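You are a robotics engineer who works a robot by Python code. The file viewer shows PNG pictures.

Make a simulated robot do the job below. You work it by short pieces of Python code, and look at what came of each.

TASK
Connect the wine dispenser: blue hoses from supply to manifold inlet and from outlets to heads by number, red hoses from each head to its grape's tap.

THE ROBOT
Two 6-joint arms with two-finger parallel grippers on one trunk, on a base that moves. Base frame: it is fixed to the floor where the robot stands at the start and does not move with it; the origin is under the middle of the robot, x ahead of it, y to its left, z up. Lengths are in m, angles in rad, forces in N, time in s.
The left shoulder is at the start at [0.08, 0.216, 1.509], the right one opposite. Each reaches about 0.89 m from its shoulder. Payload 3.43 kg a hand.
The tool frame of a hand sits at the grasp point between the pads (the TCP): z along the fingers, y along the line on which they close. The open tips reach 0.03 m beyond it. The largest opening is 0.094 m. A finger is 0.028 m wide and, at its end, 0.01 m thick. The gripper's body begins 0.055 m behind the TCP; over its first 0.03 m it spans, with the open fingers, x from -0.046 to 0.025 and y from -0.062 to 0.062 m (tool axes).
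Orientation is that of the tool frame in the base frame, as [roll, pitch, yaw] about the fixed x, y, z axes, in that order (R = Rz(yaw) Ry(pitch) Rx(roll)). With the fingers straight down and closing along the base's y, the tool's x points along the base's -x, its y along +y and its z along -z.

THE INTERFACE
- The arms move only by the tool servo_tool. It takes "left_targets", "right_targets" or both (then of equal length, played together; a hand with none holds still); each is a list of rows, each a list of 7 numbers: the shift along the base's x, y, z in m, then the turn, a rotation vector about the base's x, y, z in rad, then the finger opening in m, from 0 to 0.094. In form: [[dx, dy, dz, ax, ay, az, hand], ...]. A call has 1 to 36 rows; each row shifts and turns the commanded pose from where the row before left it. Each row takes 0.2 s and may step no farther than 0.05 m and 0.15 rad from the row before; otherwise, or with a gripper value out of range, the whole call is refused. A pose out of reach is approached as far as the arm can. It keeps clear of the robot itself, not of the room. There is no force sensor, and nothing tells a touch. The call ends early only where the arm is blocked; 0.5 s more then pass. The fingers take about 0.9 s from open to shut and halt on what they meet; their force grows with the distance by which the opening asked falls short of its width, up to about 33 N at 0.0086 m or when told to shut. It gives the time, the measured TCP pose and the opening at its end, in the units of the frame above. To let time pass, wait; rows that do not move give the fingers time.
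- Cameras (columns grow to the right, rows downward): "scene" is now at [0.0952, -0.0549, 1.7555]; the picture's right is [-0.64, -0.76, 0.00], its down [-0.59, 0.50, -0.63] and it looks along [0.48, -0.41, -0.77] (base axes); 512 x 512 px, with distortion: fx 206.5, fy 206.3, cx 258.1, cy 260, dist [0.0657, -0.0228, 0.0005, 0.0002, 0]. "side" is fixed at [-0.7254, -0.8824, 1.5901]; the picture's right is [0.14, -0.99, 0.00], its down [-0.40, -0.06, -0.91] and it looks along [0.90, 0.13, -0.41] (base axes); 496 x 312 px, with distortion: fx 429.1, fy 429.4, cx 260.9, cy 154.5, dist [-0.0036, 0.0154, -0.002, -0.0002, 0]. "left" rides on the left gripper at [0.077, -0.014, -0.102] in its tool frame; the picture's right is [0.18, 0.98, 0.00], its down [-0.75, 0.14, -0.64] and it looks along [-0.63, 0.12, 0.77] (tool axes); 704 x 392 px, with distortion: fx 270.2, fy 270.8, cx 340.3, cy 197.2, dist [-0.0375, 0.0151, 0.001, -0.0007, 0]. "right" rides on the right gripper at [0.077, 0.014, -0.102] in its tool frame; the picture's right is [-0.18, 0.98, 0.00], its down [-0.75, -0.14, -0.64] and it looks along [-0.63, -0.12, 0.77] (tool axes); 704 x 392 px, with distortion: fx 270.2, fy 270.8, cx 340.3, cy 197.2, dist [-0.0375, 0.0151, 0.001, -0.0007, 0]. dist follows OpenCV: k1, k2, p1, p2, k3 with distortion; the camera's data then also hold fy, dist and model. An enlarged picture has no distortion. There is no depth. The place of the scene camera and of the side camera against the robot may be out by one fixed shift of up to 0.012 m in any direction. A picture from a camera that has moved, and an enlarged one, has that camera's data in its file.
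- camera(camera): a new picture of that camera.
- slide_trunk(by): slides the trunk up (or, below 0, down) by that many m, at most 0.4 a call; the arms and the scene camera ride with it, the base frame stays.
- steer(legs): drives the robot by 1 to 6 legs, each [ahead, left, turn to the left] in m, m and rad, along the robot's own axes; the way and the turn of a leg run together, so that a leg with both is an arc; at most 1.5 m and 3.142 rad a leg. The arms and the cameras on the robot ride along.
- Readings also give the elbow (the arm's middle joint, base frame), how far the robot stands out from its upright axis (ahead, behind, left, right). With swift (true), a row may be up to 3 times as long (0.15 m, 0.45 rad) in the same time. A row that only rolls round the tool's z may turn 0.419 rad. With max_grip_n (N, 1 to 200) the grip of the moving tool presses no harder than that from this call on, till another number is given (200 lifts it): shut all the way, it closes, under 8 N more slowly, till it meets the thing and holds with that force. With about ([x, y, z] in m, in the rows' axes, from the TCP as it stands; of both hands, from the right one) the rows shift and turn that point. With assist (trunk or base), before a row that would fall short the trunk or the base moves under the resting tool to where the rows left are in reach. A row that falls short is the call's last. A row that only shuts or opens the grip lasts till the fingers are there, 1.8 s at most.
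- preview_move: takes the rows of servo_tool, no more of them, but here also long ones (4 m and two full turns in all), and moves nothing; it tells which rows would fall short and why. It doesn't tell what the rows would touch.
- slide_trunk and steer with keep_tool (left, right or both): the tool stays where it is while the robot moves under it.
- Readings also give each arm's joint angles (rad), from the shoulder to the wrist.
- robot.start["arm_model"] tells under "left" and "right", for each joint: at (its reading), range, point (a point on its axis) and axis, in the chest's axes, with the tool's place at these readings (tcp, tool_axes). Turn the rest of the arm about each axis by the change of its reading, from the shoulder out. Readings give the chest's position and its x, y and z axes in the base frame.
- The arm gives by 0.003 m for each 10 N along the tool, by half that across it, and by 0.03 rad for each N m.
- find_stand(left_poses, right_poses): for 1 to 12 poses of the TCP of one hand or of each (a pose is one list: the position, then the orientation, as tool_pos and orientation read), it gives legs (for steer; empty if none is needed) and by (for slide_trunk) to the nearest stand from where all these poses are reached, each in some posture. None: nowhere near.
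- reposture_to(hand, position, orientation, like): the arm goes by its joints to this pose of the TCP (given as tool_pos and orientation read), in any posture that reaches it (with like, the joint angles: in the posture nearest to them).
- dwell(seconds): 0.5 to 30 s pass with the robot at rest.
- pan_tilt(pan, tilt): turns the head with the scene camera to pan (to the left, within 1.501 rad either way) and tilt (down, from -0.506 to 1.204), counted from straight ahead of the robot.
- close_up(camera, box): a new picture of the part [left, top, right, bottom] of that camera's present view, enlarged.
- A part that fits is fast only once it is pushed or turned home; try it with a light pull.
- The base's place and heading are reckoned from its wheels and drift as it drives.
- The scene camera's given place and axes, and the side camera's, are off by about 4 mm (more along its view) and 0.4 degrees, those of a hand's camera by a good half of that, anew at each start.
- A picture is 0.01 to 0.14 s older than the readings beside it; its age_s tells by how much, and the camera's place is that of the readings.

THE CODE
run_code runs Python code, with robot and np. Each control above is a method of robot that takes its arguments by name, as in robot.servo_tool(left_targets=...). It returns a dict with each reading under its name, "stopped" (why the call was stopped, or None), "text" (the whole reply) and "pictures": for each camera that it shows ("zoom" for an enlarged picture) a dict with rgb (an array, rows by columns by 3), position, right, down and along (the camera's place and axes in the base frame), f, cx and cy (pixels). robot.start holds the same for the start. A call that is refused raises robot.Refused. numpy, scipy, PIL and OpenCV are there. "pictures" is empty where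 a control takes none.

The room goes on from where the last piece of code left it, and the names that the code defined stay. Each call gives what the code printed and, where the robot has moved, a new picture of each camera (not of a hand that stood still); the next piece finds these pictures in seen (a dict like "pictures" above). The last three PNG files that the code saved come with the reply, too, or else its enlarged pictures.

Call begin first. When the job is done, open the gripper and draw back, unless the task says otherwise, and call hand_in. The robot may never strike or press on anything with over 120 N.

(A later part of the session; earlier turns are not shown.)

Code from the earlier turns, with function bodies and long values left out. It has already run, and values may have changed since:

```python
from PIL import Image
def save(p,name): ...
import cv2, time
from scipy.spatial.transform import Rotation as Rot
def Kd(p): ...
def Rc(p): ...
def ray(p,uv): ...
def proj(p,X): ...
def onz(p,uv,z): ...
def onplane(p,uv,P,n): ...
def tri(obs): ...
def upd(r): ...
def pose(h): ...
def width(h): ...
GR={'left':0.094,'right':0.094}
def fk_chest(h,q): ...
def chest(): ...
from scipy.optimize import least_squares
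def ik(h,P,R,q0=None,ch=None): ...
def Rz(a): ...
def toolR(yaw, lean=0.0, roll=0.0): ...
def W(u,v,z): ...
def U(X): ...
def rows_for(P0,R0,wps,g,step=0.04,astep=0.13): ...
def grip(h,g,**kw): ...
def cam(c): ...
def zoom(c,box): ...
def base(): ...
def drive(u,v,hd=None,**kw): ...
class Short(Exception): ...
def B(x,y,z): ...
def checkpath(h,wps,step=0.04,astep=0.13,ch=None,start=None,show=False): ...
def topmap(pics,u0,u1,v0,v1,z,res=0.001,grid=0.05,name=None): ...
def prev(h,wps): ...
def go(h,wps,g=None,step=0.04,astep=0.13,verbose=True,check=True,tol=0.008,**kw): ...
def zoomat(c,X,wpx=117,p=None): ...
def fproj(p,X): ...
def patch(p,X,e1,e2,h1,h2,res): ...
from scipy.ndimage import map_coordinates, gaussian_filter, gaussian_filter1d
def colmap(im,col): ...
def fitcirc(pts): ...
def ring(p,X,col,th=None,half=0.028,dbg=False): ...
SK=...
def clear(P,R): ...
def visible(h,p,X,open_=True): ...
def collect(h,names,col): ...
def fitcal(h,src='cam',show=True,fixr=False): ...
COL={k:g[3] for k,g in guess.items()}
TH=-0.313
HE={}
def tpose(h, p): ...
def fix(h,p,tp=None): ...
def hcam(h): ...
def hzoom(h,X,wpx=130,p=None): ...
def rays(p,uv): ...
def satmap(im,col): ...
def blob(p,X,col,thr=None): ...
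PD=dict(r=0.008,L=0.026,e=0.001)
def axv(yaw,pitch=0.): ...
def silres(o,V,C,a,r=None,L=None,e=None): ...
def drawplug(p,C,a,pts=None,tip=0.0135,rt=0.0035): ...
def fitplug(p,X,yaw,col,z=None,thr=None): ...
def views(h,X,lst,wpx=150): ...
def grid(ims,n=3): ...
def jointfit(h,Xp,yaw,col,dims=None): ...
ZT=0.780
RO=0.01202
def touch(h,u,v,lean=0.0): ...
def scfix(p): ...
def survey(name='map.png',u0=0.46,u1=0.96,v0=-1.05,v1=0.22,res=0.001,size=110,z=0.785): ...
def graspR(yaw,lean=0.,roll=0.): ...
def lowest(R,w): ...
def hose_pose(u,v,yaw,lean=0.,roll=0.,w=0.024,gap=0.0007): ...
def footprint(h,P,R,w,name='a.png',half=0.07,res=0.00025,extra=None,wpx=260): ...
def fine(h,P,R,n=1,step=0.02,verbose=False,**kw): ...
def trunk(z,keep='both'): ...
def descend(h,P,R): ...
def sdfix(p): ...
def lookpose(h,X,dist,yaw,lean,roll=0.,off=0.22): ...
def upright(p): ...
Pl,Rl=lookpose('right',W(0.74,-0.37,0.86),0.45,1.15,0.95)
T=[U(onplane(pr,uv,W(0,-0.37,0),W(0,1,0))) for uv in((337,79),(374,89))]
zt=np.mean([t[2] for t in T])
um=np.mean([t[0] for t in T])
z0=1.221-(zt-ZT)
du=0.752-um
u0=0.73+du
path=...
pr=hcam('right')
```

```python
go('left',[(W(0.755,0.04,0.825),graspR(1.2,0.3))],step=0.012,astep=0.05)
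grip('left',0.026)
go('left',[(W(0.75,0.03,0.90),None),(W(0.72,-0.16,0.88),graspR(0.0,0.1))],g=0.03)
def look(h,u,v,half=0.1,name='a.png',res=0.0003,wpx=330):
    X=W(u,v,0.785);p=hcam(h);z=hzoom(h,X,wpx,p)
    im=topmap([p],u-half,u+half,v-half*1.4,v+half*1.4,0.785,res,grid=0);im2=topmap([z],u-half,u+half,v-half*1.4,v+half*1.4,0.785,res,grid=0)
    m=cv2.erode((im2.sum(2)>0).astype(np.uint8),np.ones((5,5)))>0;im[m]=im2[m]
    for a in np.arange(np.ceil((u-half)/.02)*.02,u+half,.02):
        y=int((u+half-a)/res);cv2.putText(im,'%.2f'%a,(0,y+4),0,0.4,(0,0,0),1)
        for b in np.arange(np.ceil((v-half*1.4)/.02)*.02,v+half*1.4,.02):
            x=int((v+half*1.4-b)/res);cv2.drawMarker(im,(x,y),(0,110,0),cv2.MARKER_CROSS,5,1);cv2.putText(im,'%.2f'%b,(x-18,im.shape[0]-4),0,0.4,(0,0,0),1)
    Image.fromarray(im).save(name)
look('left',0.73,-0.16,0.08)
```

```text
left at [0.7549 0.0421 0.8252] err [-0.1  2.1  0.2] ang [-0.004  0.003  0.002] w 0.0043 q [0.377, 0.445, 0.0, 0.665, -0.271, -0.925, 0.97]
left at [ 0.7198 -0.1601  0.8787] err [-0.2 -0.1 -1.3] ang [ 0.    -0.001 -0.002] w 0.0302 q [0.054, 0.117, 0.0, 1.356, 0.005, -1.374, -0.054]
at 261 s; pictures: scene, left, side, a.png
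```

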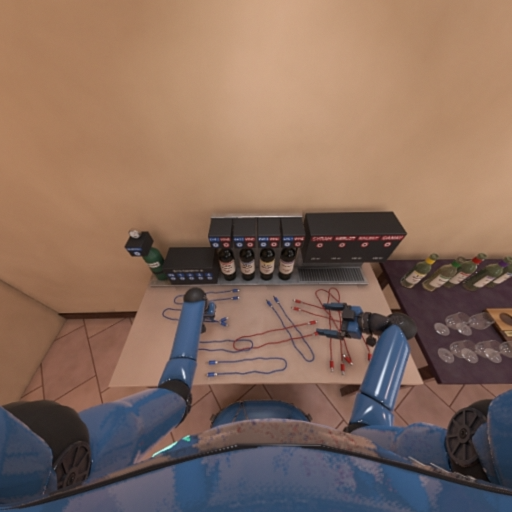

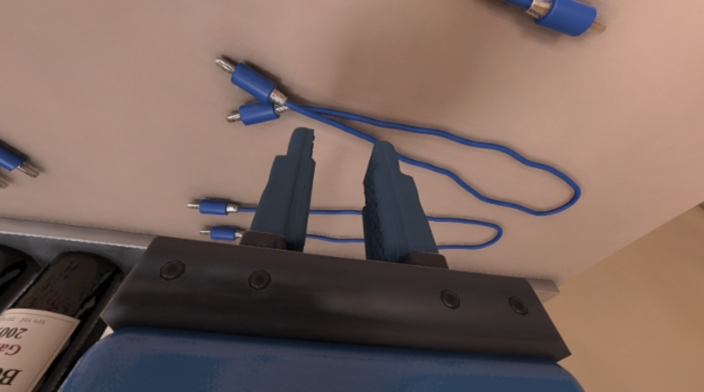

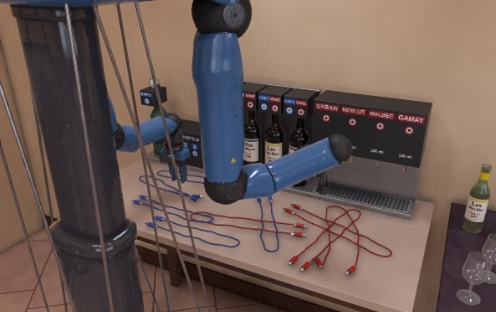

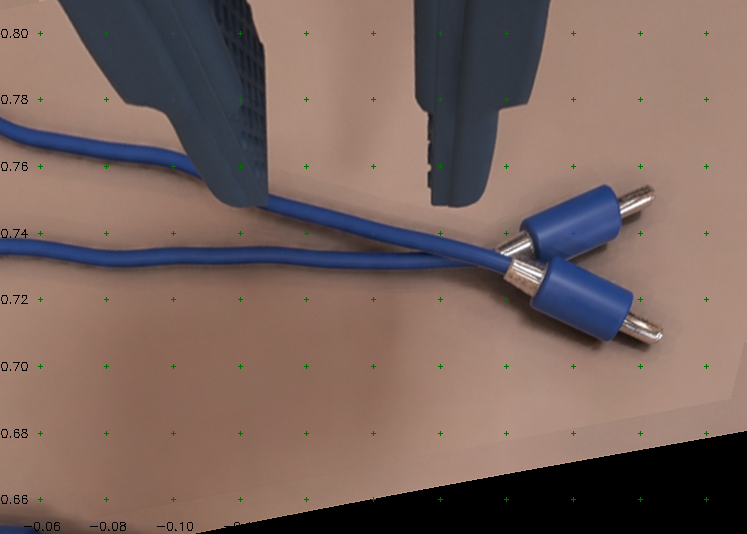

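```python
Pg,Rg=hose_pose(0.7635,-0.088,-1.75,w=0.022)
go('left',[(Pg+[0,0,0.05],Rg)],g=0.022)
footprint('left',Pg,Rg,0.022,name='b.png')
descend('left',Pg,Rg)
grip('left',0.0,max_grip_n=15);print(width('left'))
go('left',[(Pg+[0,0,0.02],Rg),(Pg+W(-0.035,0,0.02),Rg),(Pg+W(-0.035,0,0.009),Rg)],step=0.008)
grip('left',0.022)
go('left',[(Pg+W(-0.035,0,0.06),Rg),(W(0.70,-0.18,0.88),graspR(-1.0,0.1))])
look('left',0.72,-0.19,0.08)
```

```text
left at [ 0.7672 -0.0893  0.8612] err [ 3.7 -1.3  0.5] ang [ 0.004  0.004 -0.007] w 0.0219 q [0.197, 0.387, 0.0, 0.92, -0.003, -1.309, -1.948]
fine err [-2.2  1.2 -0.5] [-0.002  0.005 -0.003]
0.0037
left at [ 0.7286 -0.0892  0.8209] err [ 0.1 -1.2  1.2] ang [-0.005 -0.004  0.006] w 0.0042 q [0.22, 0.304, 0.0, 0.906, 0.005, -1.206, -1.965]
left at [ 0.6986 -0.179   0.8795] err [-1.4  1.  -0.5] ang [ 0.001 -0.    -0.007] w 0.0222 q [0.051, 0.084, 0.0, 1.396, 0.086, -1.431, -1.065]
at 273 s; pictures: scene, left, side, b.png, a.png
```

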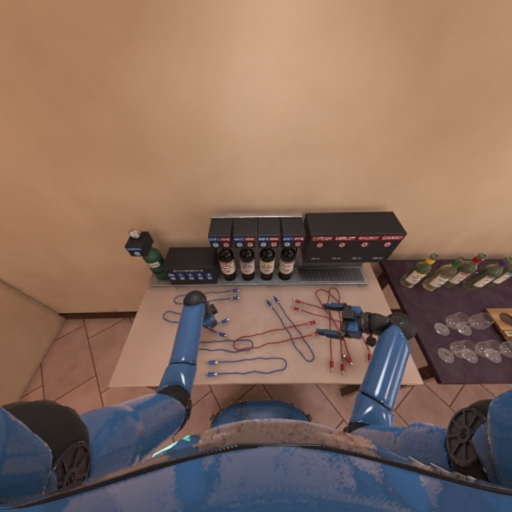

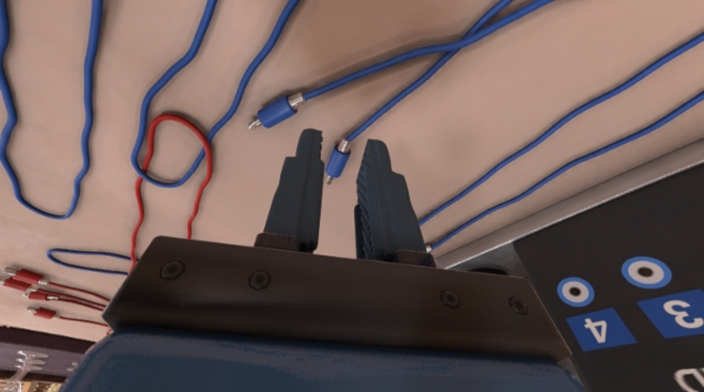

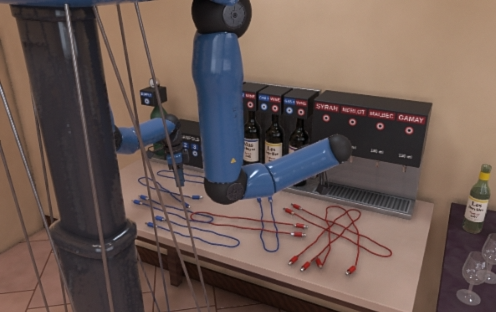

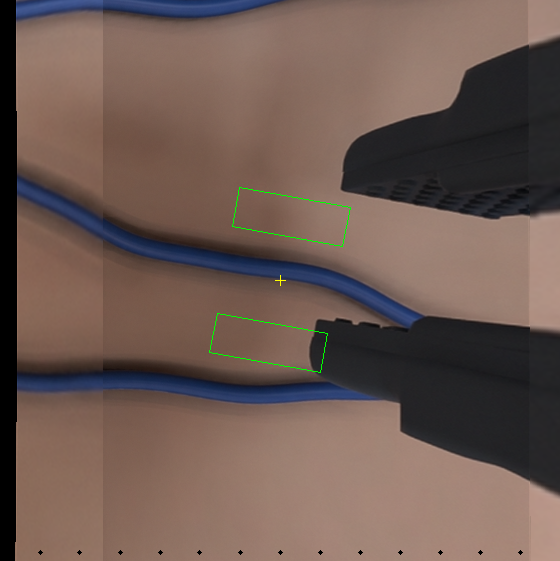

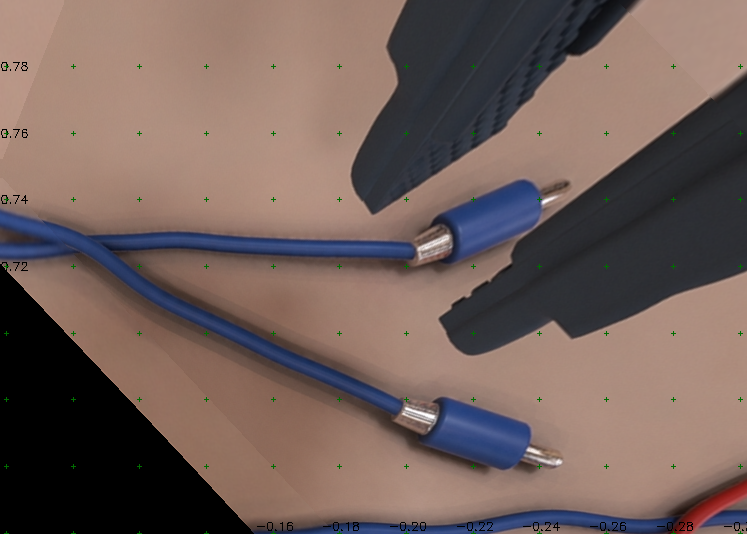

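```python
ZP=0.7875;LEAN=0.26
def plug_pose(C,yaw,lean=LEAN,roll=0.,w=0.026,setback=0.004,gap=0.0007):
    R=toolR(yaw,lean,roll);a=axv(yaw)
    # axis of the plug lies in the tool's mid plane; slide along the in-plane normal until the lowest corner has the gap
    n=np.cross(R[:,1],a);n*=np.sign(n[2])
    P=C+(PD['L']/2-setback)*a-R@np.array([-0.014,0,0.03])
    P=P+n*((ZT+gap-lowest(R,w))-P[2])/n[2]
    return P,R
PK={}
def hover(h,u,v,yaw,col,lean=LEAN,roll=0.,w=0.026,via=(),dz=0.045,side=0.):
    X=W(u,v,ZP);P,R=plug_pose(X,TH+yaw,lean,roll,w)
    up=-R[:,2]
    go(h,list(via)+[(P+np.array([0,0,dz]),R)],g=max(w,0.03),verbose=False)
    z=hzoom(h,X,140);o=fitplug(z,X,TH+yaw,col,z=ZP)
    C=o['C'];P,R=plug_pose(C,o['yaw'],lean,roll,w);P=P+side*R[:,1]
    PK[h]=dict(C=C,yaw=o['yaw'],P=P,R=R,w=w,col=col,lean=lean,roll=roll)
    print('plug',U(C),round(o['yaw']-TH,3),'med',round(o['med'],3),'reach',prev(h,[(P,R)]))
    a=drawplug(z,C,axv(o['yaw']),o['pts']);b=footprint(h,P,R,w,name=None,half=0.049)
    b=cv2.resize(b,(a.shape[0],a.shape[0]));Image.fromarray(np.hstack([a,b])).save('a.png')
hover('left',0.669,-0.221,-1.93,'b',w=0.023)
```

```text
plug [ 0.6694 -0.2217  0.7875] -1.874 med 0.254 reach None
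at 275 s; pictures: scene, left, side, a.png
```

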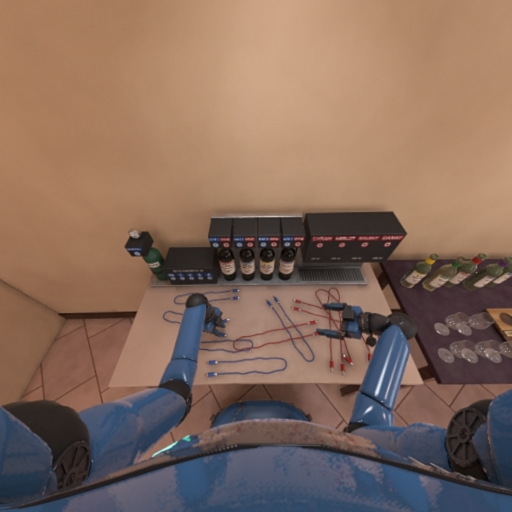

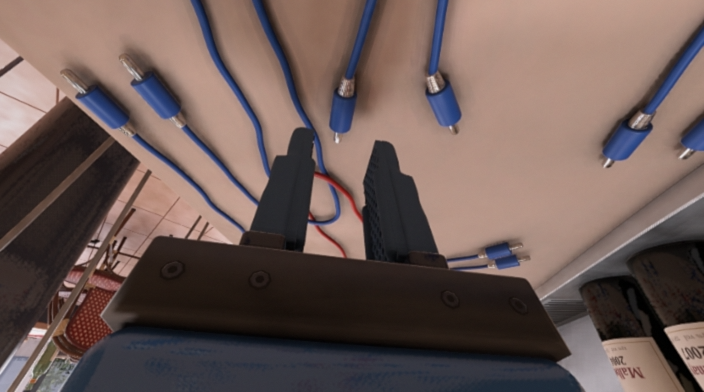

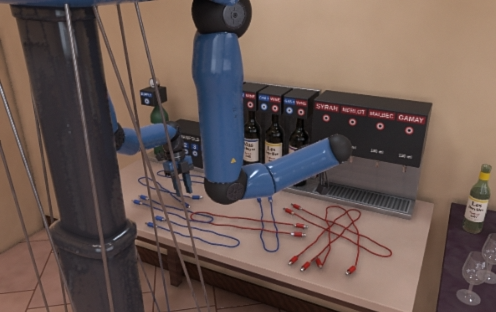

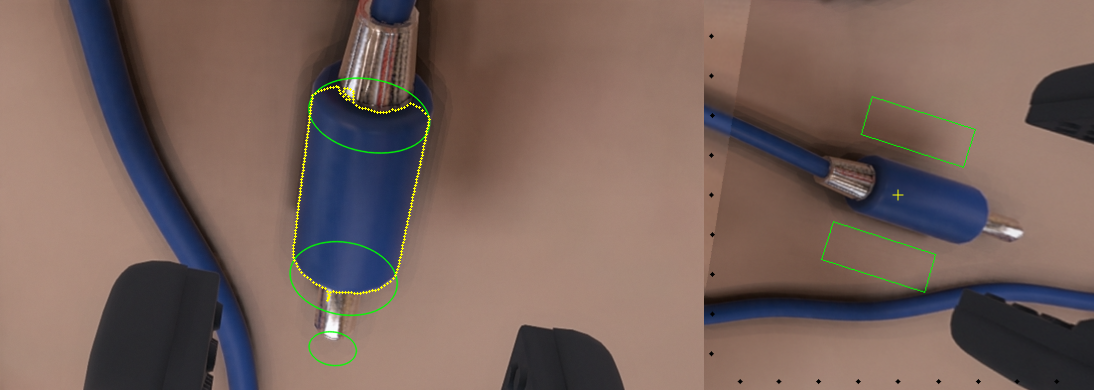

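```python
def raydist(o,V,A,Bp):
    S=A+(Bp-A)*np.linspace(0,1,12)[:,None]-o
    t=V@S.T;return np.sqrt(np.maximum((S*S).sum(1)[None]-t*t,0)).min(1)
def fitplug(p,X,yaw,col,z=None,thr=None):
    c,cen=blob(p,X,col,thr);V=rays(p,c);o=p['position'];X0=onz(p,cen,X[2]);x=np.r_[X0,yaw]
    for it in range(3):
        C=np.array([x[0],x[1],x[2] if z is None else z]);a=axv(x[3]);s_=(o-C)@a
        keep=np.ones(len(V),bool)
        if s_<-0.013: keep&=raydist(o,V,C-0.012*a,C-0.024*a)>0.0092
        if s_>0.013: keep&=raydist(o,V,C+0.012*a,C+0.026*a)>0.0092
        Vk=V[keep]
        def f(x):
            C=np.array([x[0],x[1],x[2] if z is None else z]);return np.r_[silres(o,Vk,C,axv(x[3]))*1000,(x[2]-X0[2])*(0 if z is None else 1)]
        s=least_squares(f,x,loss='soft_l1' if it<2 else 'cauchy',f_scale=0.5 if it<2 else 0.3,x_scale=[.001,.001,.001,.05]);x=s.x
    C=np.array([x[0],x[1],x[2] if z is None else z])
    return dict(C=C,yaw=x[3],med=np.median(np.abs(s.fun)),pts=c[keep],p=p)
hover('left',0.669,-0.221,-1.90,'b',w=0.023)
```

```text
plug [ 0.671  -0.219   0.7875] -1.881 med 0.107 reach None
at 276 s; pictures: scene, side, a.png
```

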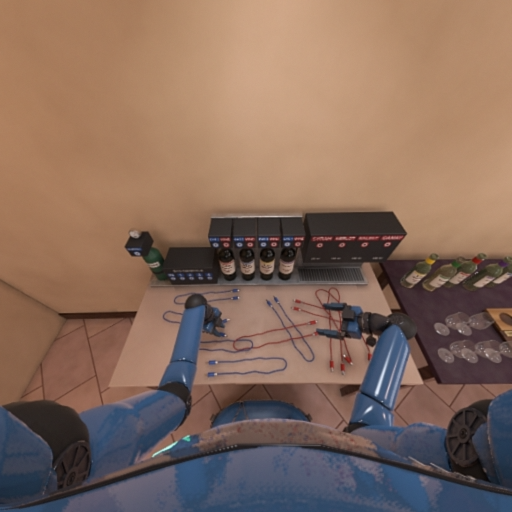

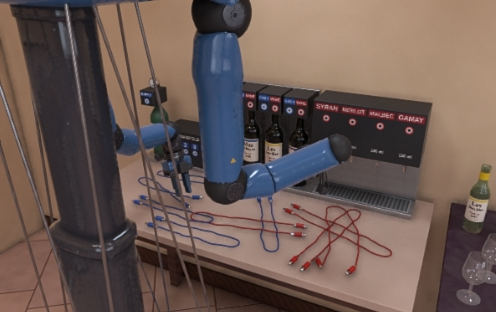

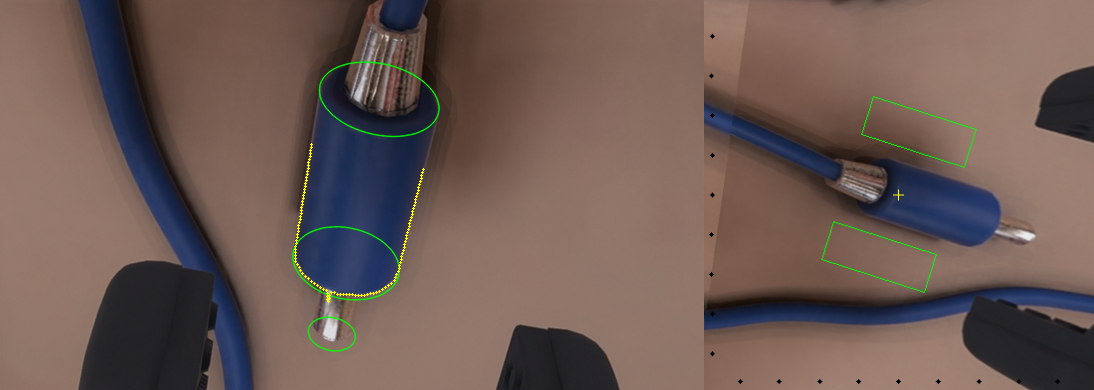

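```python
HELD={}
def take(h,lift=0.04):
    k=PK[h];P,R=k['P'],k['R']
    t=prev(h,[(P,R)])
    if t: raise Short(t)
    GR[h]=k['w'];fine(h,P+[0,0,0.025],R);fine(h,P+[0,0,0.008],R);P1,R1=fine(h,P,R)
    if abs(P1[2]-P[2])>0.0008: P1,R1=fine(h,P,R)
    print('grasp err',(U(P1-P)*1000).round(1))
    grip(h,0.0,max_grip_n=200)
    P2,R2=tpose(h,cam(h));Pm=0.5*(P1+P2);Rm=Rot.from_matrix([R1,R2]).mean().as_matrix()
    c=Rm.T@(k['C']-Pm);a=Rm.T@axv(k['yaw']);c[1]=0;a[1]=0;a/=np.linalg.norm(a)
    HELD[h]=dict(c=c,a=a,col=k['col'],c0=c.copy(),a0=a.copy());print('width',width(h),'c',c,'lean',np.arctan2(a[2],-a[0]))
    ims=[inhand_img(h)]
    if lift:
        go(h,[(P+[0,0,lift],R)],step=0.015,verbose=False);ims.append(inhand_img(h))
    Image.fromarray(np.hstack(ims)).save('a.png')
def inhand_img(h,wpx=140):
    p=hcam(h);P,R=p['tp'];k=HELD[h];C=P+R@k['c'];a=R@k['a']
    z=hzoom(h,C+0.002*a,wpx,p);k['z']=z
    return drawplug(z,C,a,rt=0.0035 if k['col']=='b' else 0.0045)
take('left')
```

```text
grasp err [-0.5 -0.3  1.1]
width 0.0135 c [-0.005   0.      0.0287] lean 0.2611111702935
at 281 s; pictures: scene, left, side, a.png
```

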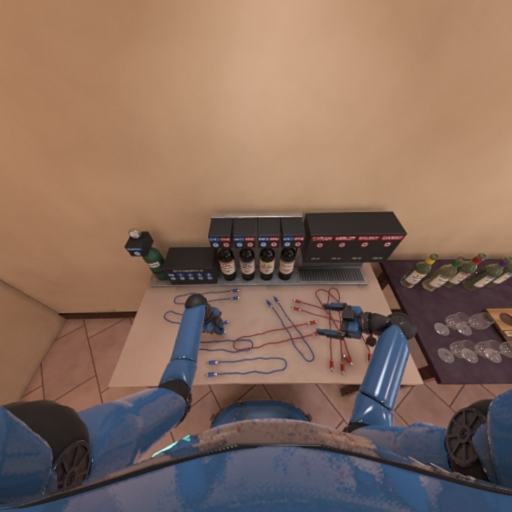

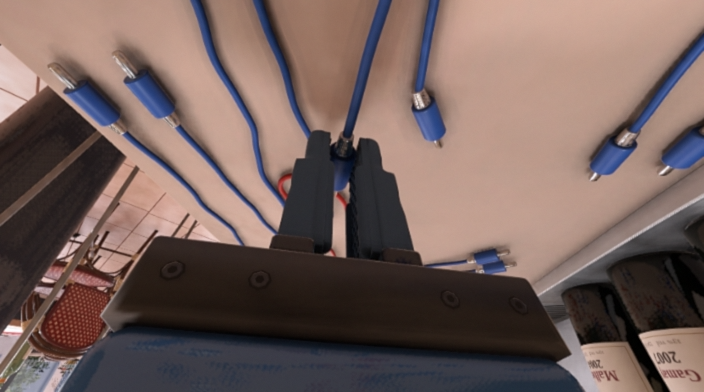

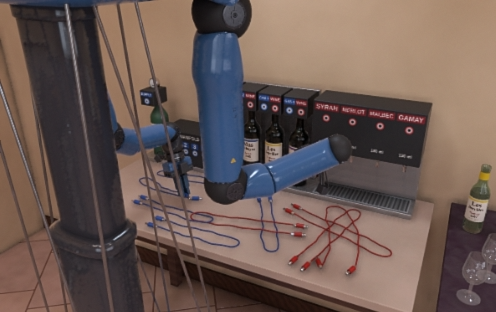

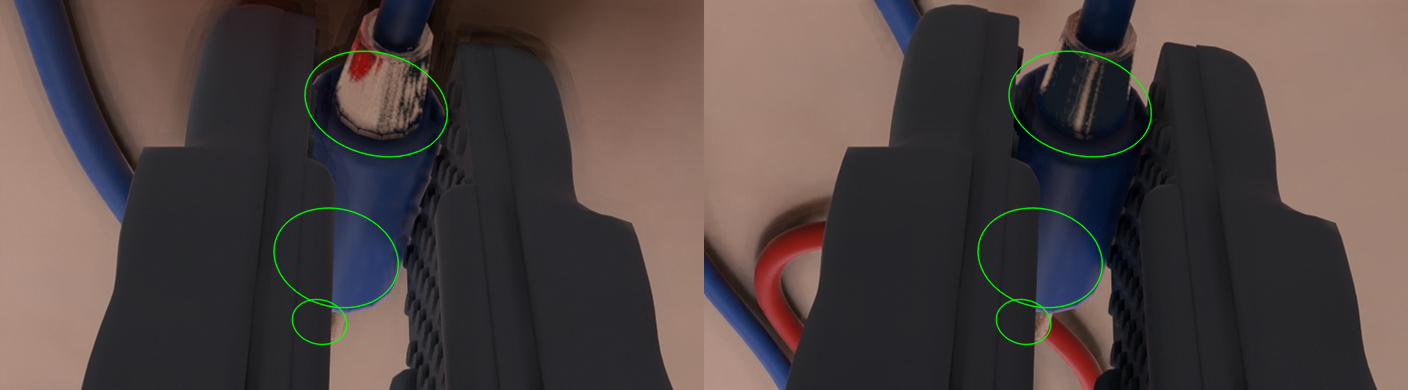

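```python
TIP=0.0125
def ins_pose(h,S,stand,dv=0.,dz=0.,roll=0.):
    # tool pose that puts the plug's tip end 'stand' before socket S, the plug square to the panel
    k=HELD[h];a=k['a'];lean=np.arctan2(a[2],-a[0]);yo=np.arcsin(-a[1])
    R=toolR(TH,lean,roll)
    ax=W(1,0,0);aw=R@a;rv=np.cross(aw,ax);R=Rot.from_rotvec(rv).as_matrix()@R
    C=S-(stand+TIP+PD['L']/2)*ax+W(0,dv,dz)
    return C-R@k['c'],R
def seering(h,k,name=None,upd_=True):
    p=hcam(h);z=hzoom(h,SK[k],125,p);o=ring(z,SK[k],COL[k],half=0.026,dbg=True)
    if o is None: print('no ring');return None
    o['S']=o['o']+(o['X']-o['o'])*RO/o['r']
    print(h,k,U(o['S']),'d',(U(o['S']-SK[k])*1000).round(1),'n',o['n'])
    if name: Image.fromarray(o['im']).save(name)
    return o
P1,R1=ins_pose('left',SK['sup'],0.045,dv=-0.055,dz=0.02)
go('left',[(W(0.70,-0.16,0.93),graspR(-1.4,0.26)),(W(0.76,-0.05,1.02),graspR(-0.6,0.3)),(P1,R1)],step=0.025,astep=0.1)
o1=seering('left','sup','a.png')
```

```text
left at [0.8498 0.0827 1.0943] err [-0.7  1.  -0.7] ang [ 0.012 -0.004 -0.007] w 0.0135 q [0.496, 0.621, 0.0, 1.253, 0.115, -1.639, -0.48]
no ring
at 287 s; pictures: scene, left, side, 543_zoom.png
```

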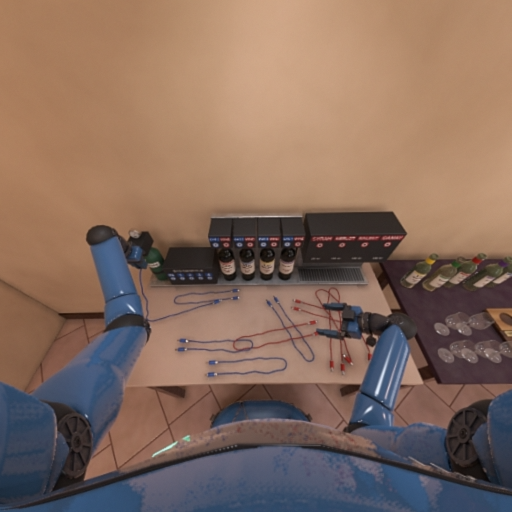

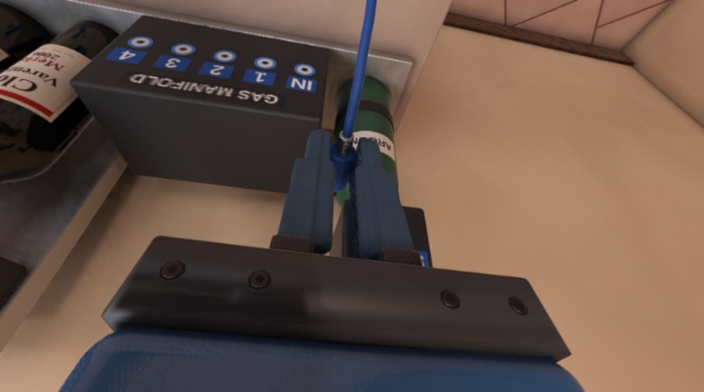

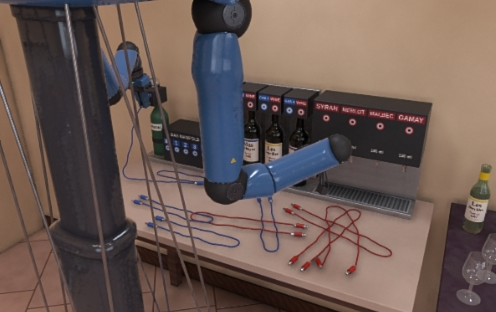

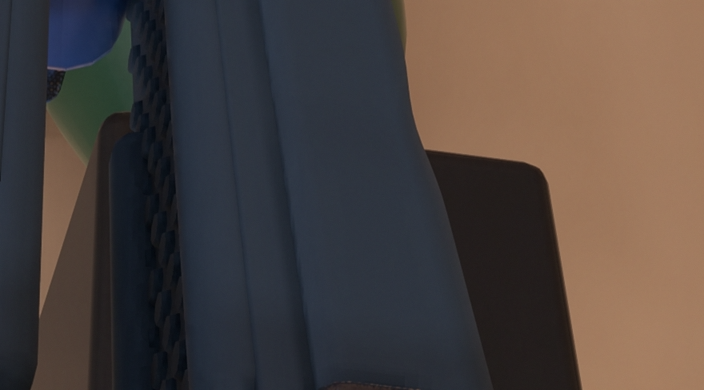

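```python
def predict(h,P,R,X):
    p=fix(h,{k:v for k,v in robot.start['pictures'][h].items()},(P,R));return fproj(p,X)
for st,dv,dz in((0.04,-0.075,0.06),(0.03,-0.07,0.05),(0.03,-0.03,0.09)):
    P1,R1=ins_pose('left',SK['sup'],st,dv,dz);print(predict('left',P1,R1,SK['sup']))
P1,R1=ins_pose('left',SK['sup'],0.035,-0.08,0.06)
go('left',[(P1,R1)],step=0.025)
o1=seering('left','sup','a.png')
Pl,Rl=lookpose('right',SK['sup']-W(0.02,0,0),0.62,1.05,1.45)
print(U(Pl),clear(Pl,Rl),prev('right',[(Pl,Rl)]))
```

```text
[410.3372 176.4828]
[410.4819 177.2957]
[365.1031 137.5933]
left at [0.8612 0.0555 1.1373] err [ 0.6 -1.3  2.3] ang [-0.006  0.002 -0.   ] w 0.0135 q [0.447, 0.646, 0.0, 1.344, 0.119, -1.754, -0.408]
left sup [0.9273 0.1326 1.0626] d [-6.  -4.1 14.1] n 120
[ 0.6742 -0.3098  1.0511] (np.float64(0.18104710663475498), np.float64(0.18205853570965191)) None
at 288 s; pictures: scene, left, side, a.png
```

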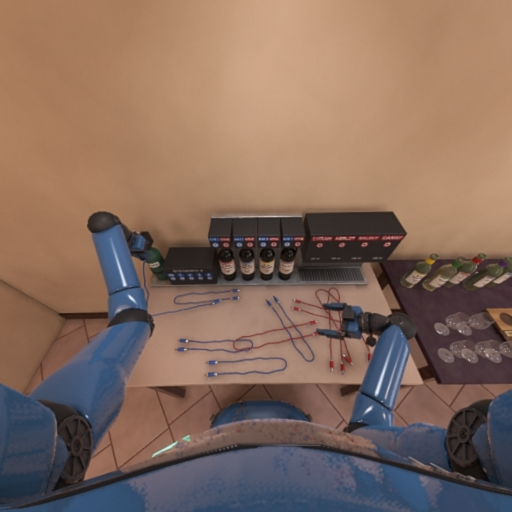

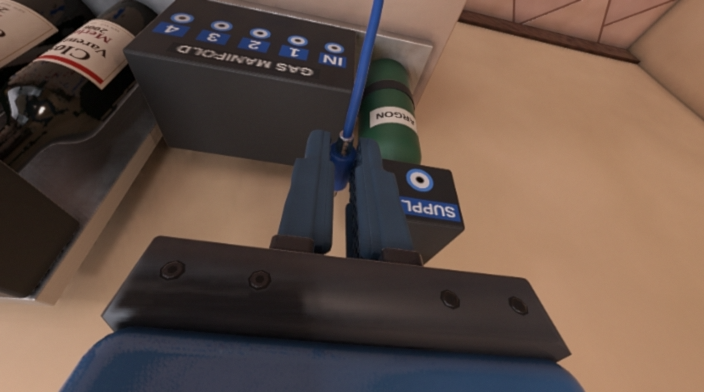

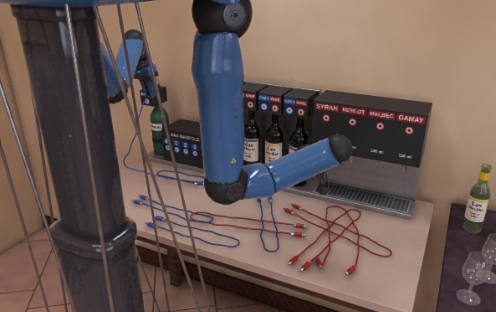

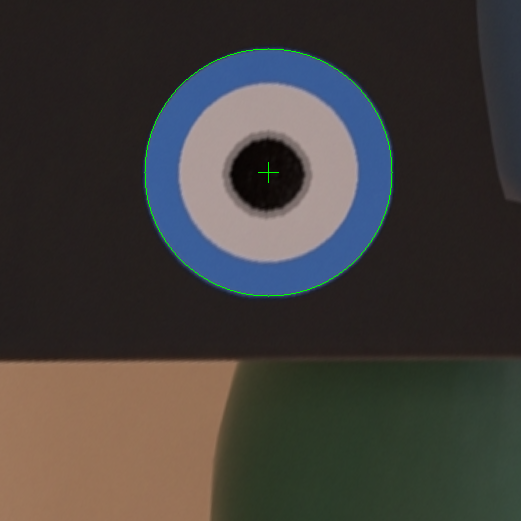

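```python
SK['sup']=o1['S']
P1,R1=ins_pose('left',SK['sup'],0.035);P2,R2=ins_pose('left',SK['sup'],0.010)
go('left',[(P1,R1)],step=0.025)
Pl,Rl=lookpose('right',SK['sup']-W(0.02,0,0),0.58,1.05,1.45)
go('right',[(Pl,Rl)])
fine('left',P2,R2,n=2,verbose=True)
def circ(im,p,X,r,color):
    t=np.linspace(0,2*np.pi,60)[:,None];uv=fproj(p,X+r*(np.cos(t)*W(0,1,0)+np.sin(t)*W(0,0,1)))
    cv2.polylines(im,[np.round(uv*8).astype(np.int32)],True,color,1,cv2.LINE_AA,3)
def held_world(h):
    P,R=tpose(h,cam(h));k=HELD[h];return P+R@k['c'],R@k['a']
def view2(h,k,other=None,wide=False):
    C,a=held_world(h);rt=0.0035 if COL[k]=='b' else 0.0045;ims=[]
    for c in[h]+([other] if other else []):
        if c in('left','right'): z=hzoom(c,SK[k]-W(0.012,0,0),117 if c!=h else 125)
        else: z=sdfix(zoomat(c,SK[k]-W(0.012,0,0),60))
        im=drawplug(z,C,a,tip=TIP,rt=rt);circ(im,z,SK[k],RO,(255,255,0));circ(im,z,SK[k],rt,(255,255,0))
        im=im[::-1,::-1] if c in('left','right') else im;raw=upright(z) if c in('left','right') else z['rgb']
        pair=np.vstack([raw,im]);pair=cv2.resize(pair,(int(pair.shape[1]*780/pair.shape[0]),780));ims.append(pair)
    Image.fromarray(np.hstack(ims)).save('a.png')
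view2('left','sup','right')
z=hzoom('right',SK['sup']+W(-0.03,0,0.05),300);Image.fromarray(upright(z)).save('b.png')
```

```text
left at [0.8545 0.1325 1.0904] err [-0.1 -0.2  1.3] ang [0.001 0.001 0.008] w 0.0135 q [0.569, 0.716, 0.0, 1.07, 0.136, -1.562, -0.545]
right at [ 0.6872 -0.2778  1.0697] err [-0.9  1.6  0.6] ang [-0.004  0.001  0.001] w 0.0938 q [-0.517, -0.089, 0.0, 1.628, 1.379, -0.543, -1.426]
fine err [ 0.2  1.  -0.6] [ 0.     0.001 -0.001]
at 294 s; pictures: scene, right, left, side, a.png, b.png
```

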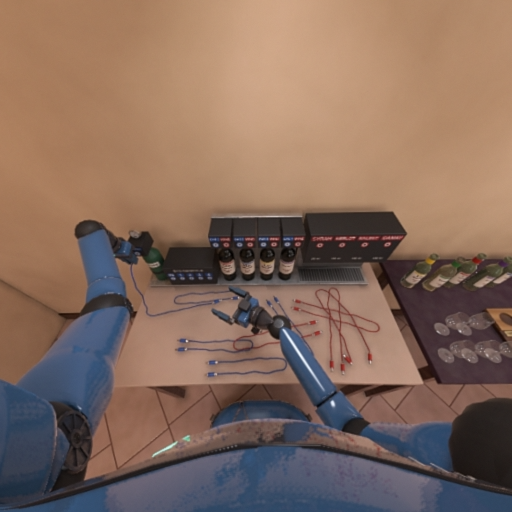

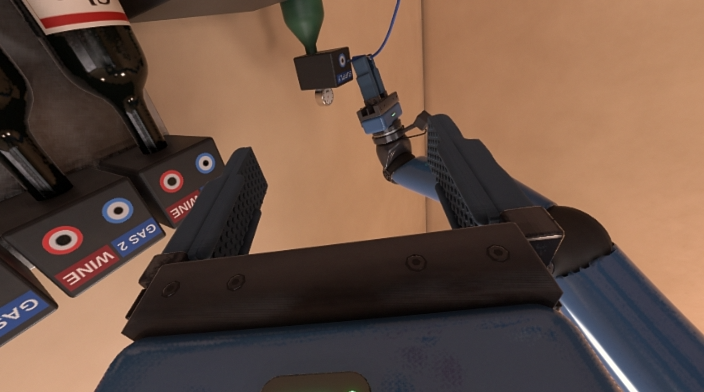

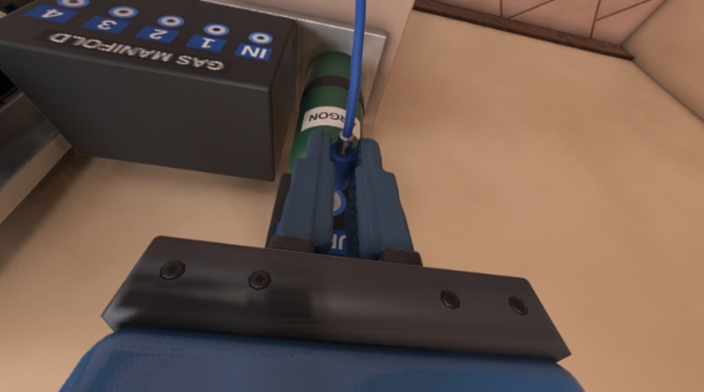

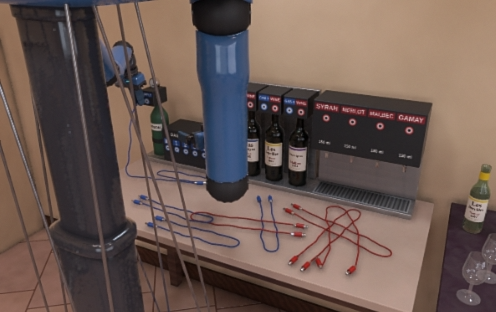

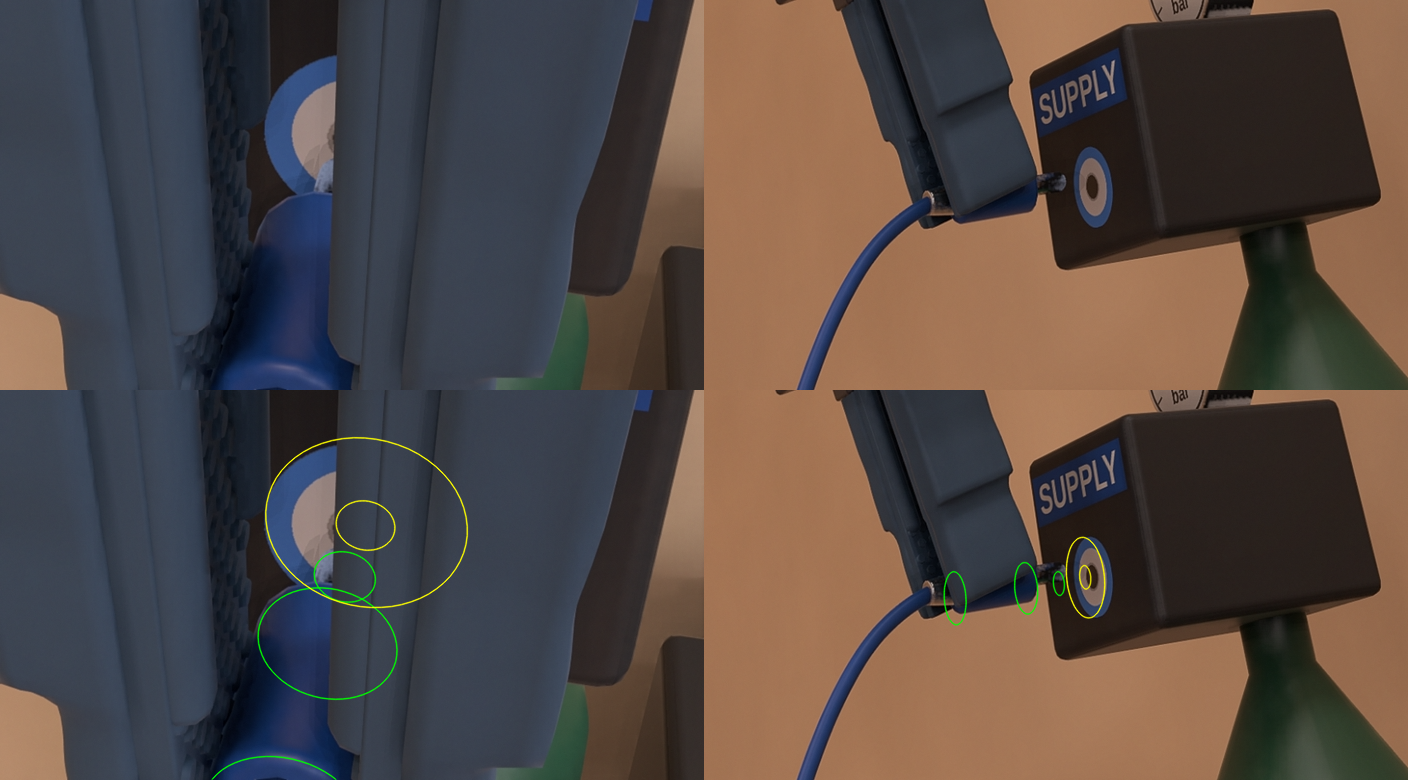

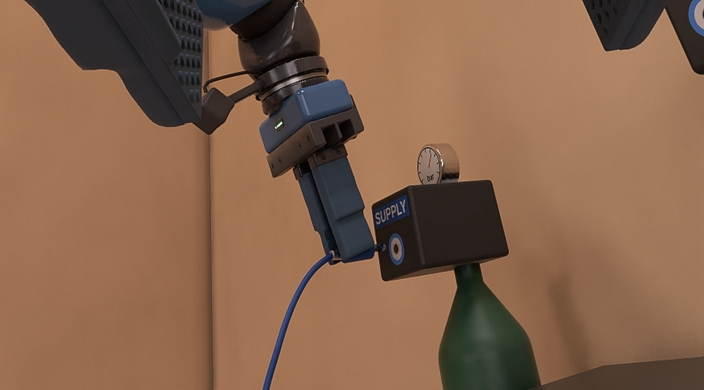

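```python
def ringfix(p,X,col,rng=0.004):
    # centre of a partly hidden ring of known size on the plane through X: best edge score over shifts
    e1=W(0,-1,0);e2=np.array([0,0,-1.]);res=1e-4
    im=patch(p,X,e1,e2,0.02,0.02,res).astype(float);n=im.shape[0]//2
    c=gaussian_filter(colmap(im,col),1.5);g=gaussian_filter(im[...,0] if col=='b' else im[...,1],1.5)
    ang=np.linspace(0,2*np.pi,90,endpoint=False);cs,sn=np.cos(ang),np.sin(ang)
    def score(dx,dy):
        def at(m,r): return map_coordinates(m,[n+dy[...,None]+sn*r,n+dx[...,None]+cs*r],order=1)
        a=np.clip(at(c,RO/res-2.5)-at(c,RO/res+2.5),0,40);b=np.clip(at(g,RI/res-2.5)-at(g,RI/res+2.5),0,40)
        return (a+b).sum(-1)
    k=int(rng/res);dx,dy=np.meshgrid(np.arange(-k,k+1,2.),np.arange(-k,k+1,2.));s=score(dx,dy);i=np.unravel_index(s.argmax(),s.shape)
    dx,dy=np.meshgrid(dx[i]+np.arange(-3,3.1,.5),dy[i]+np.arange(-3,3.1,.5));s=score(dx,dy);i=np.unravel_index(s.argmax(),s.shape)
    return X+dx[i]*res*e1+dy[i]*res*e2,s.max()/90
RI=0.00865
def shifted(p,d):
    q=dict(p);q['position']=p['position']+d;return q
def sideview(c,k,wpx=117):
    S=SK[k];z=hzoom(c,S-W(0.012,0,0),wpx) if c in('left','right') else sdfix(zoomat(c,S-W(0.012,0,0),wpx//2))
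    X,s=ringfix(z,S,COL[k],0.008);z=shifted(z,S-X)
    im=patch(z,S-W(0.022,0,0),W(1,0,0),np.array([0,0,-1.]),0.036,0.02,1e-4)
    im=np.clip(255*(im/255.)**0.7,0,255).astype(np.uint8).copy();rt=35 if COL[k]=='b' else 45
    for y,cl in((0,(0,255,0)),(-rt,(255,255,0)),(rt,(255,255,0)),(75,(0,255,255))):
        for x in range(0,720,20): cv2.line(im,(x,200+y),(x+6,200+y),cl,1)
    for x in range(580,0,-50): cv2.line(im,(x,385),(x,400),(255,255,255),1)
    cv2.line(im,(580,0),(580,400),(0,255,0),1)
    print(c,'ring shift',(U(X-S)*1000).round(1),'score',round(s,1));return im
def topview(h,k):
    S=SK[k];p=hcam(h);z=hzoom(h,S-W(0.015,0,0),125,p);P,R=p['tp'];hd=HELD[h];C=P+R@hd['c'];a=R@hd['a']
    X,s=ringfix(z,S,COL[k]);T=C+a*(PD['L']/2+TIP)
    off=U(T-X)*1000;print(h,'ring shift',(U(X-S)*1000).round(1),'score',round(s,1),'tip-ring mm',off.round(1))
    im=drawplug(z,C,a,tip=TIP,rt=0.0035 if COL[k]=='b' else 0.0045);circ(im,z,X,RO,(255,255,0));circ(im,z,X,RI,(255,255,0))
    im=np.clip(255*(im/255.)**0.7,0,255).astype(np.uint8)
    return np.ascontiguousarray(np.pad(im[::-1,::-1],((0,400-im.shape[0]),(0,0),(0,0)))),off,X
a,off,X=topview('left','sup');b=sideview('right','sup')
Image.fromarray(np.hstack([a,b])).save('a.png')
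```

```text
left ring shift [ 0.   0.2 -0.8] score 27.2 tip-ring mm [-9.8  0.8  0.1]
right ring shift [-0.  -4.8 -0.8] score 60.6
Traceback (most recent call last):
  File "code48", line 36, in <module>
    Image.fromarray(np.hstack([a,b])).save('a.png')
                    ~~~~~~~~~^^^^^^^
ValueError: all the input array dimensions except for the concatenation axis must match exactly, but along dimension 0, the array at index 0 has size 400 and the array at index 1 has size 401
at 294 s; pictures: 569_zoom.png, 571_zoom.png
```

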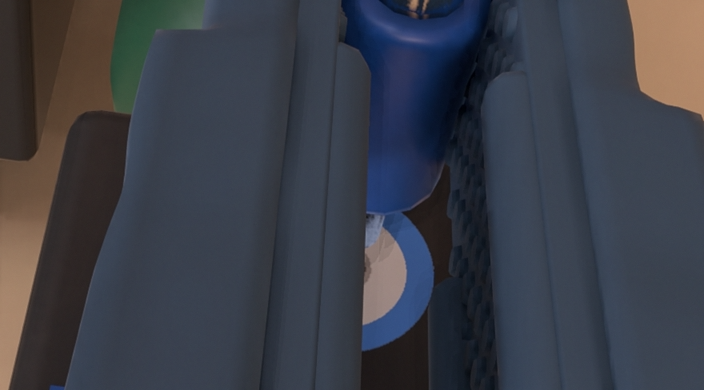

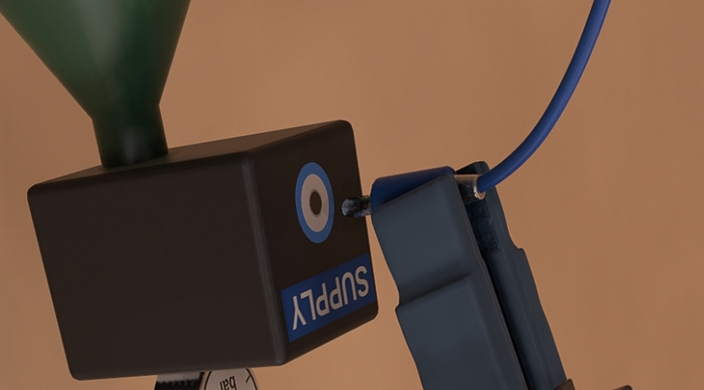

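```python
def hcat(ims):
    H=max(i.shape[0] for i in ims);return np.hstack([np.pad(i,((0,H-i.shape[0]),(0,0),(0,0))) for i in ims])
def both(h,k,c=None,name='a.png'):
    a,off,X=topview(h,k);ims=[a]
    if c: ims.append(sideview(c,k))
    Image.fromarray(hcat(ims)).save(name);return off
both('left','sup','right')
```

```text
left ring shift [-0.   0.2 -0.8] score 27.2 tip-ring mm [-9.8  0.8  0.1]
right ring shift [-0.  -4.7 -0.8] score 57.9
at 294 s; pictures: a.png
```

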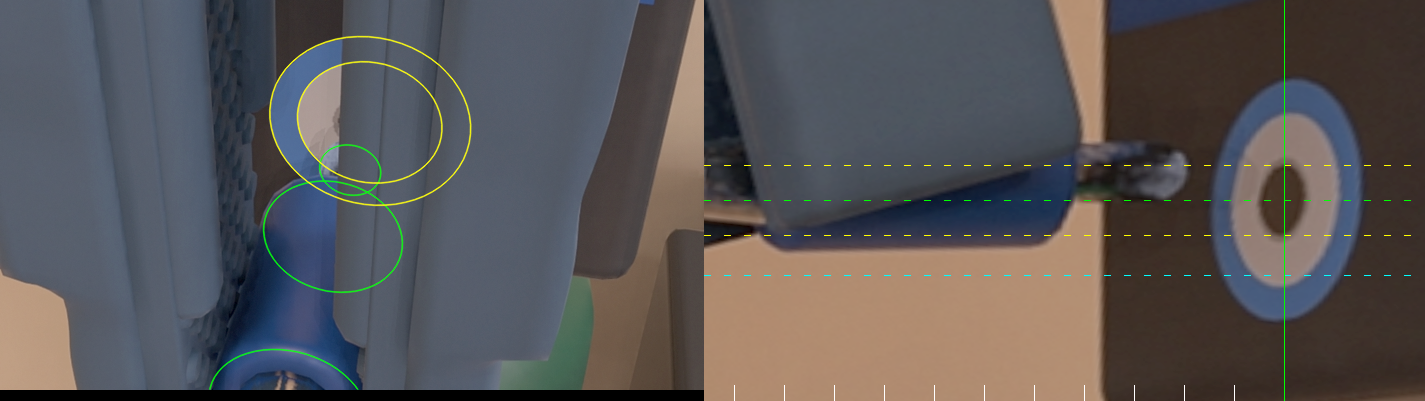

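```python
S=SK['sup'];z=hzoom('right',S-W(0.02,0,-0.01),117)
o=ring(z,S,'b',half=0.02);print('right full 3D',U(o['o']+(o['X']-o['o'])*RO/o['r']),o['r'],o['n'])
X,s=ringfix(z,S,'b',0.008);z2=shifted(z,S-X)
P,R=tpose('left',cam('left'));w=width('left')/2
im=cv2.resize(z['rgb'],None,fx=2,fy=2,interpolation=cv2.INTER_CUBIC);im=np.clip(255*(im/255.)**0.7,0,255).astype(np.uint8)
for zz,cl in((z2,(0,255,0)),):
  for y in(-w,-w-0.01,w):
    q=fproj(zz,P+np.array([[.014,y,-0.02],[.014,y,.03],[-.014,y,.03],[-.014,y,-.02]])@R.T)*2+0.5
    cv2.polylines(im,[np.round(q).astype(np.int32)],False,cl,1)
Image.fromarray(im[::-1,::-1]).save('a.png')
print(U(ray(z,fproj(z,S))[1]))
```

```text
right full 3D [0.9283 0.1293 1.062 ] 0.011982608922189244 120
[0.5213 0.848  0.0954]
at 294 s; pictures: a.png
```

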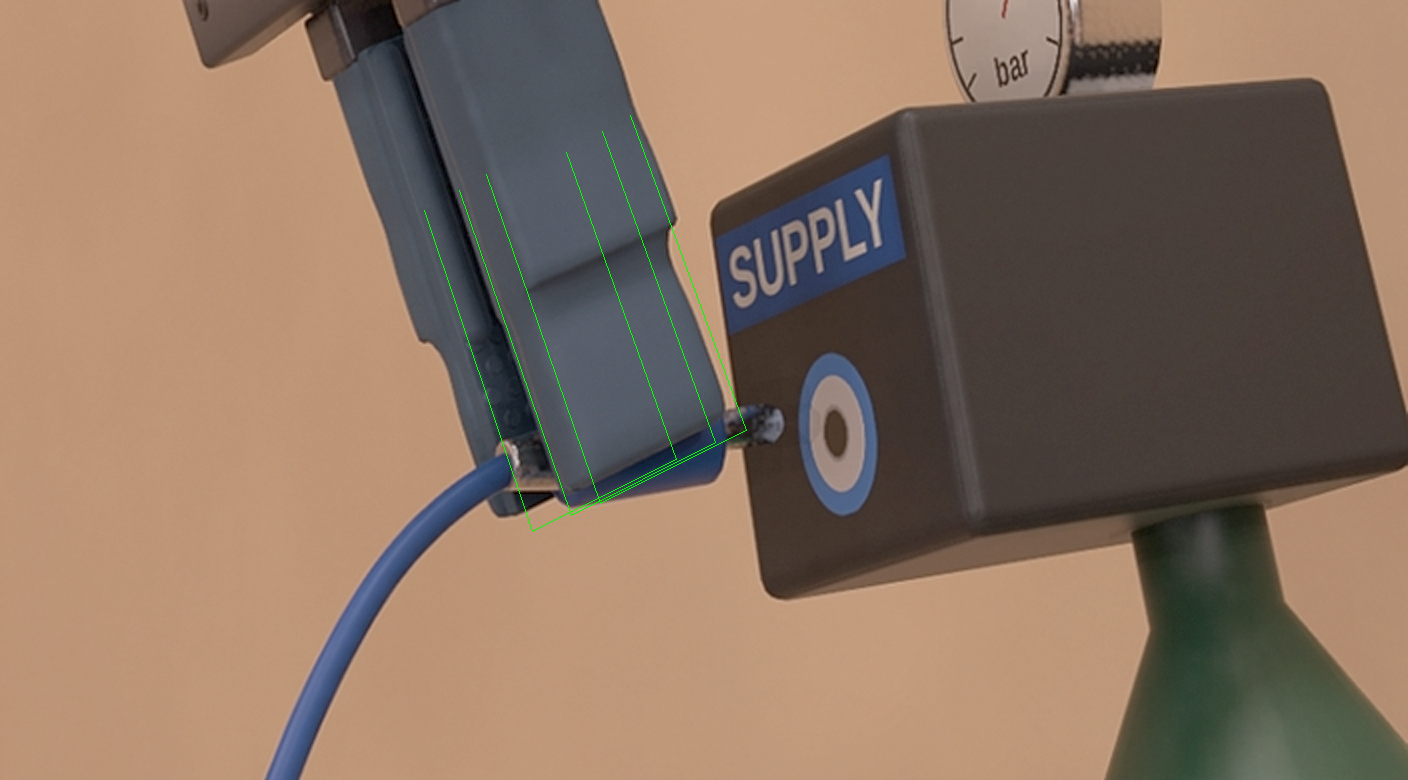

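```python
def nudge(h,du=0,dv=0,dz=0,n=1,rot=(0,0,0),hold=1,**kw):
    d=W(du,dv,dz)*0.001/n;rv=W(*rot)/n
    rows=[list(map(float,np.r_[d,rv,GR[h]]))]*n+[[0,0,0,0,0,0,GR[h]]]*hold
    r=upd(robot.servo_tool(**{h+'_targets':rows},**kw))
    if r.get('stopped') or 'out of reach' in r['text']: print(r['text'])
    return r
nudge('left',6,-0.8,-3.0)
both('left','sup','right')
```

```text
left ring shift [ 0.   0.3 -1. ] score 25.0 tip-ring mm [-3.1 -0.4 -2.5]
right ring shift [ 0.  -2.8 -1.1] score 52.9
at 295 s; pictures: scene, left, side, a.png
```

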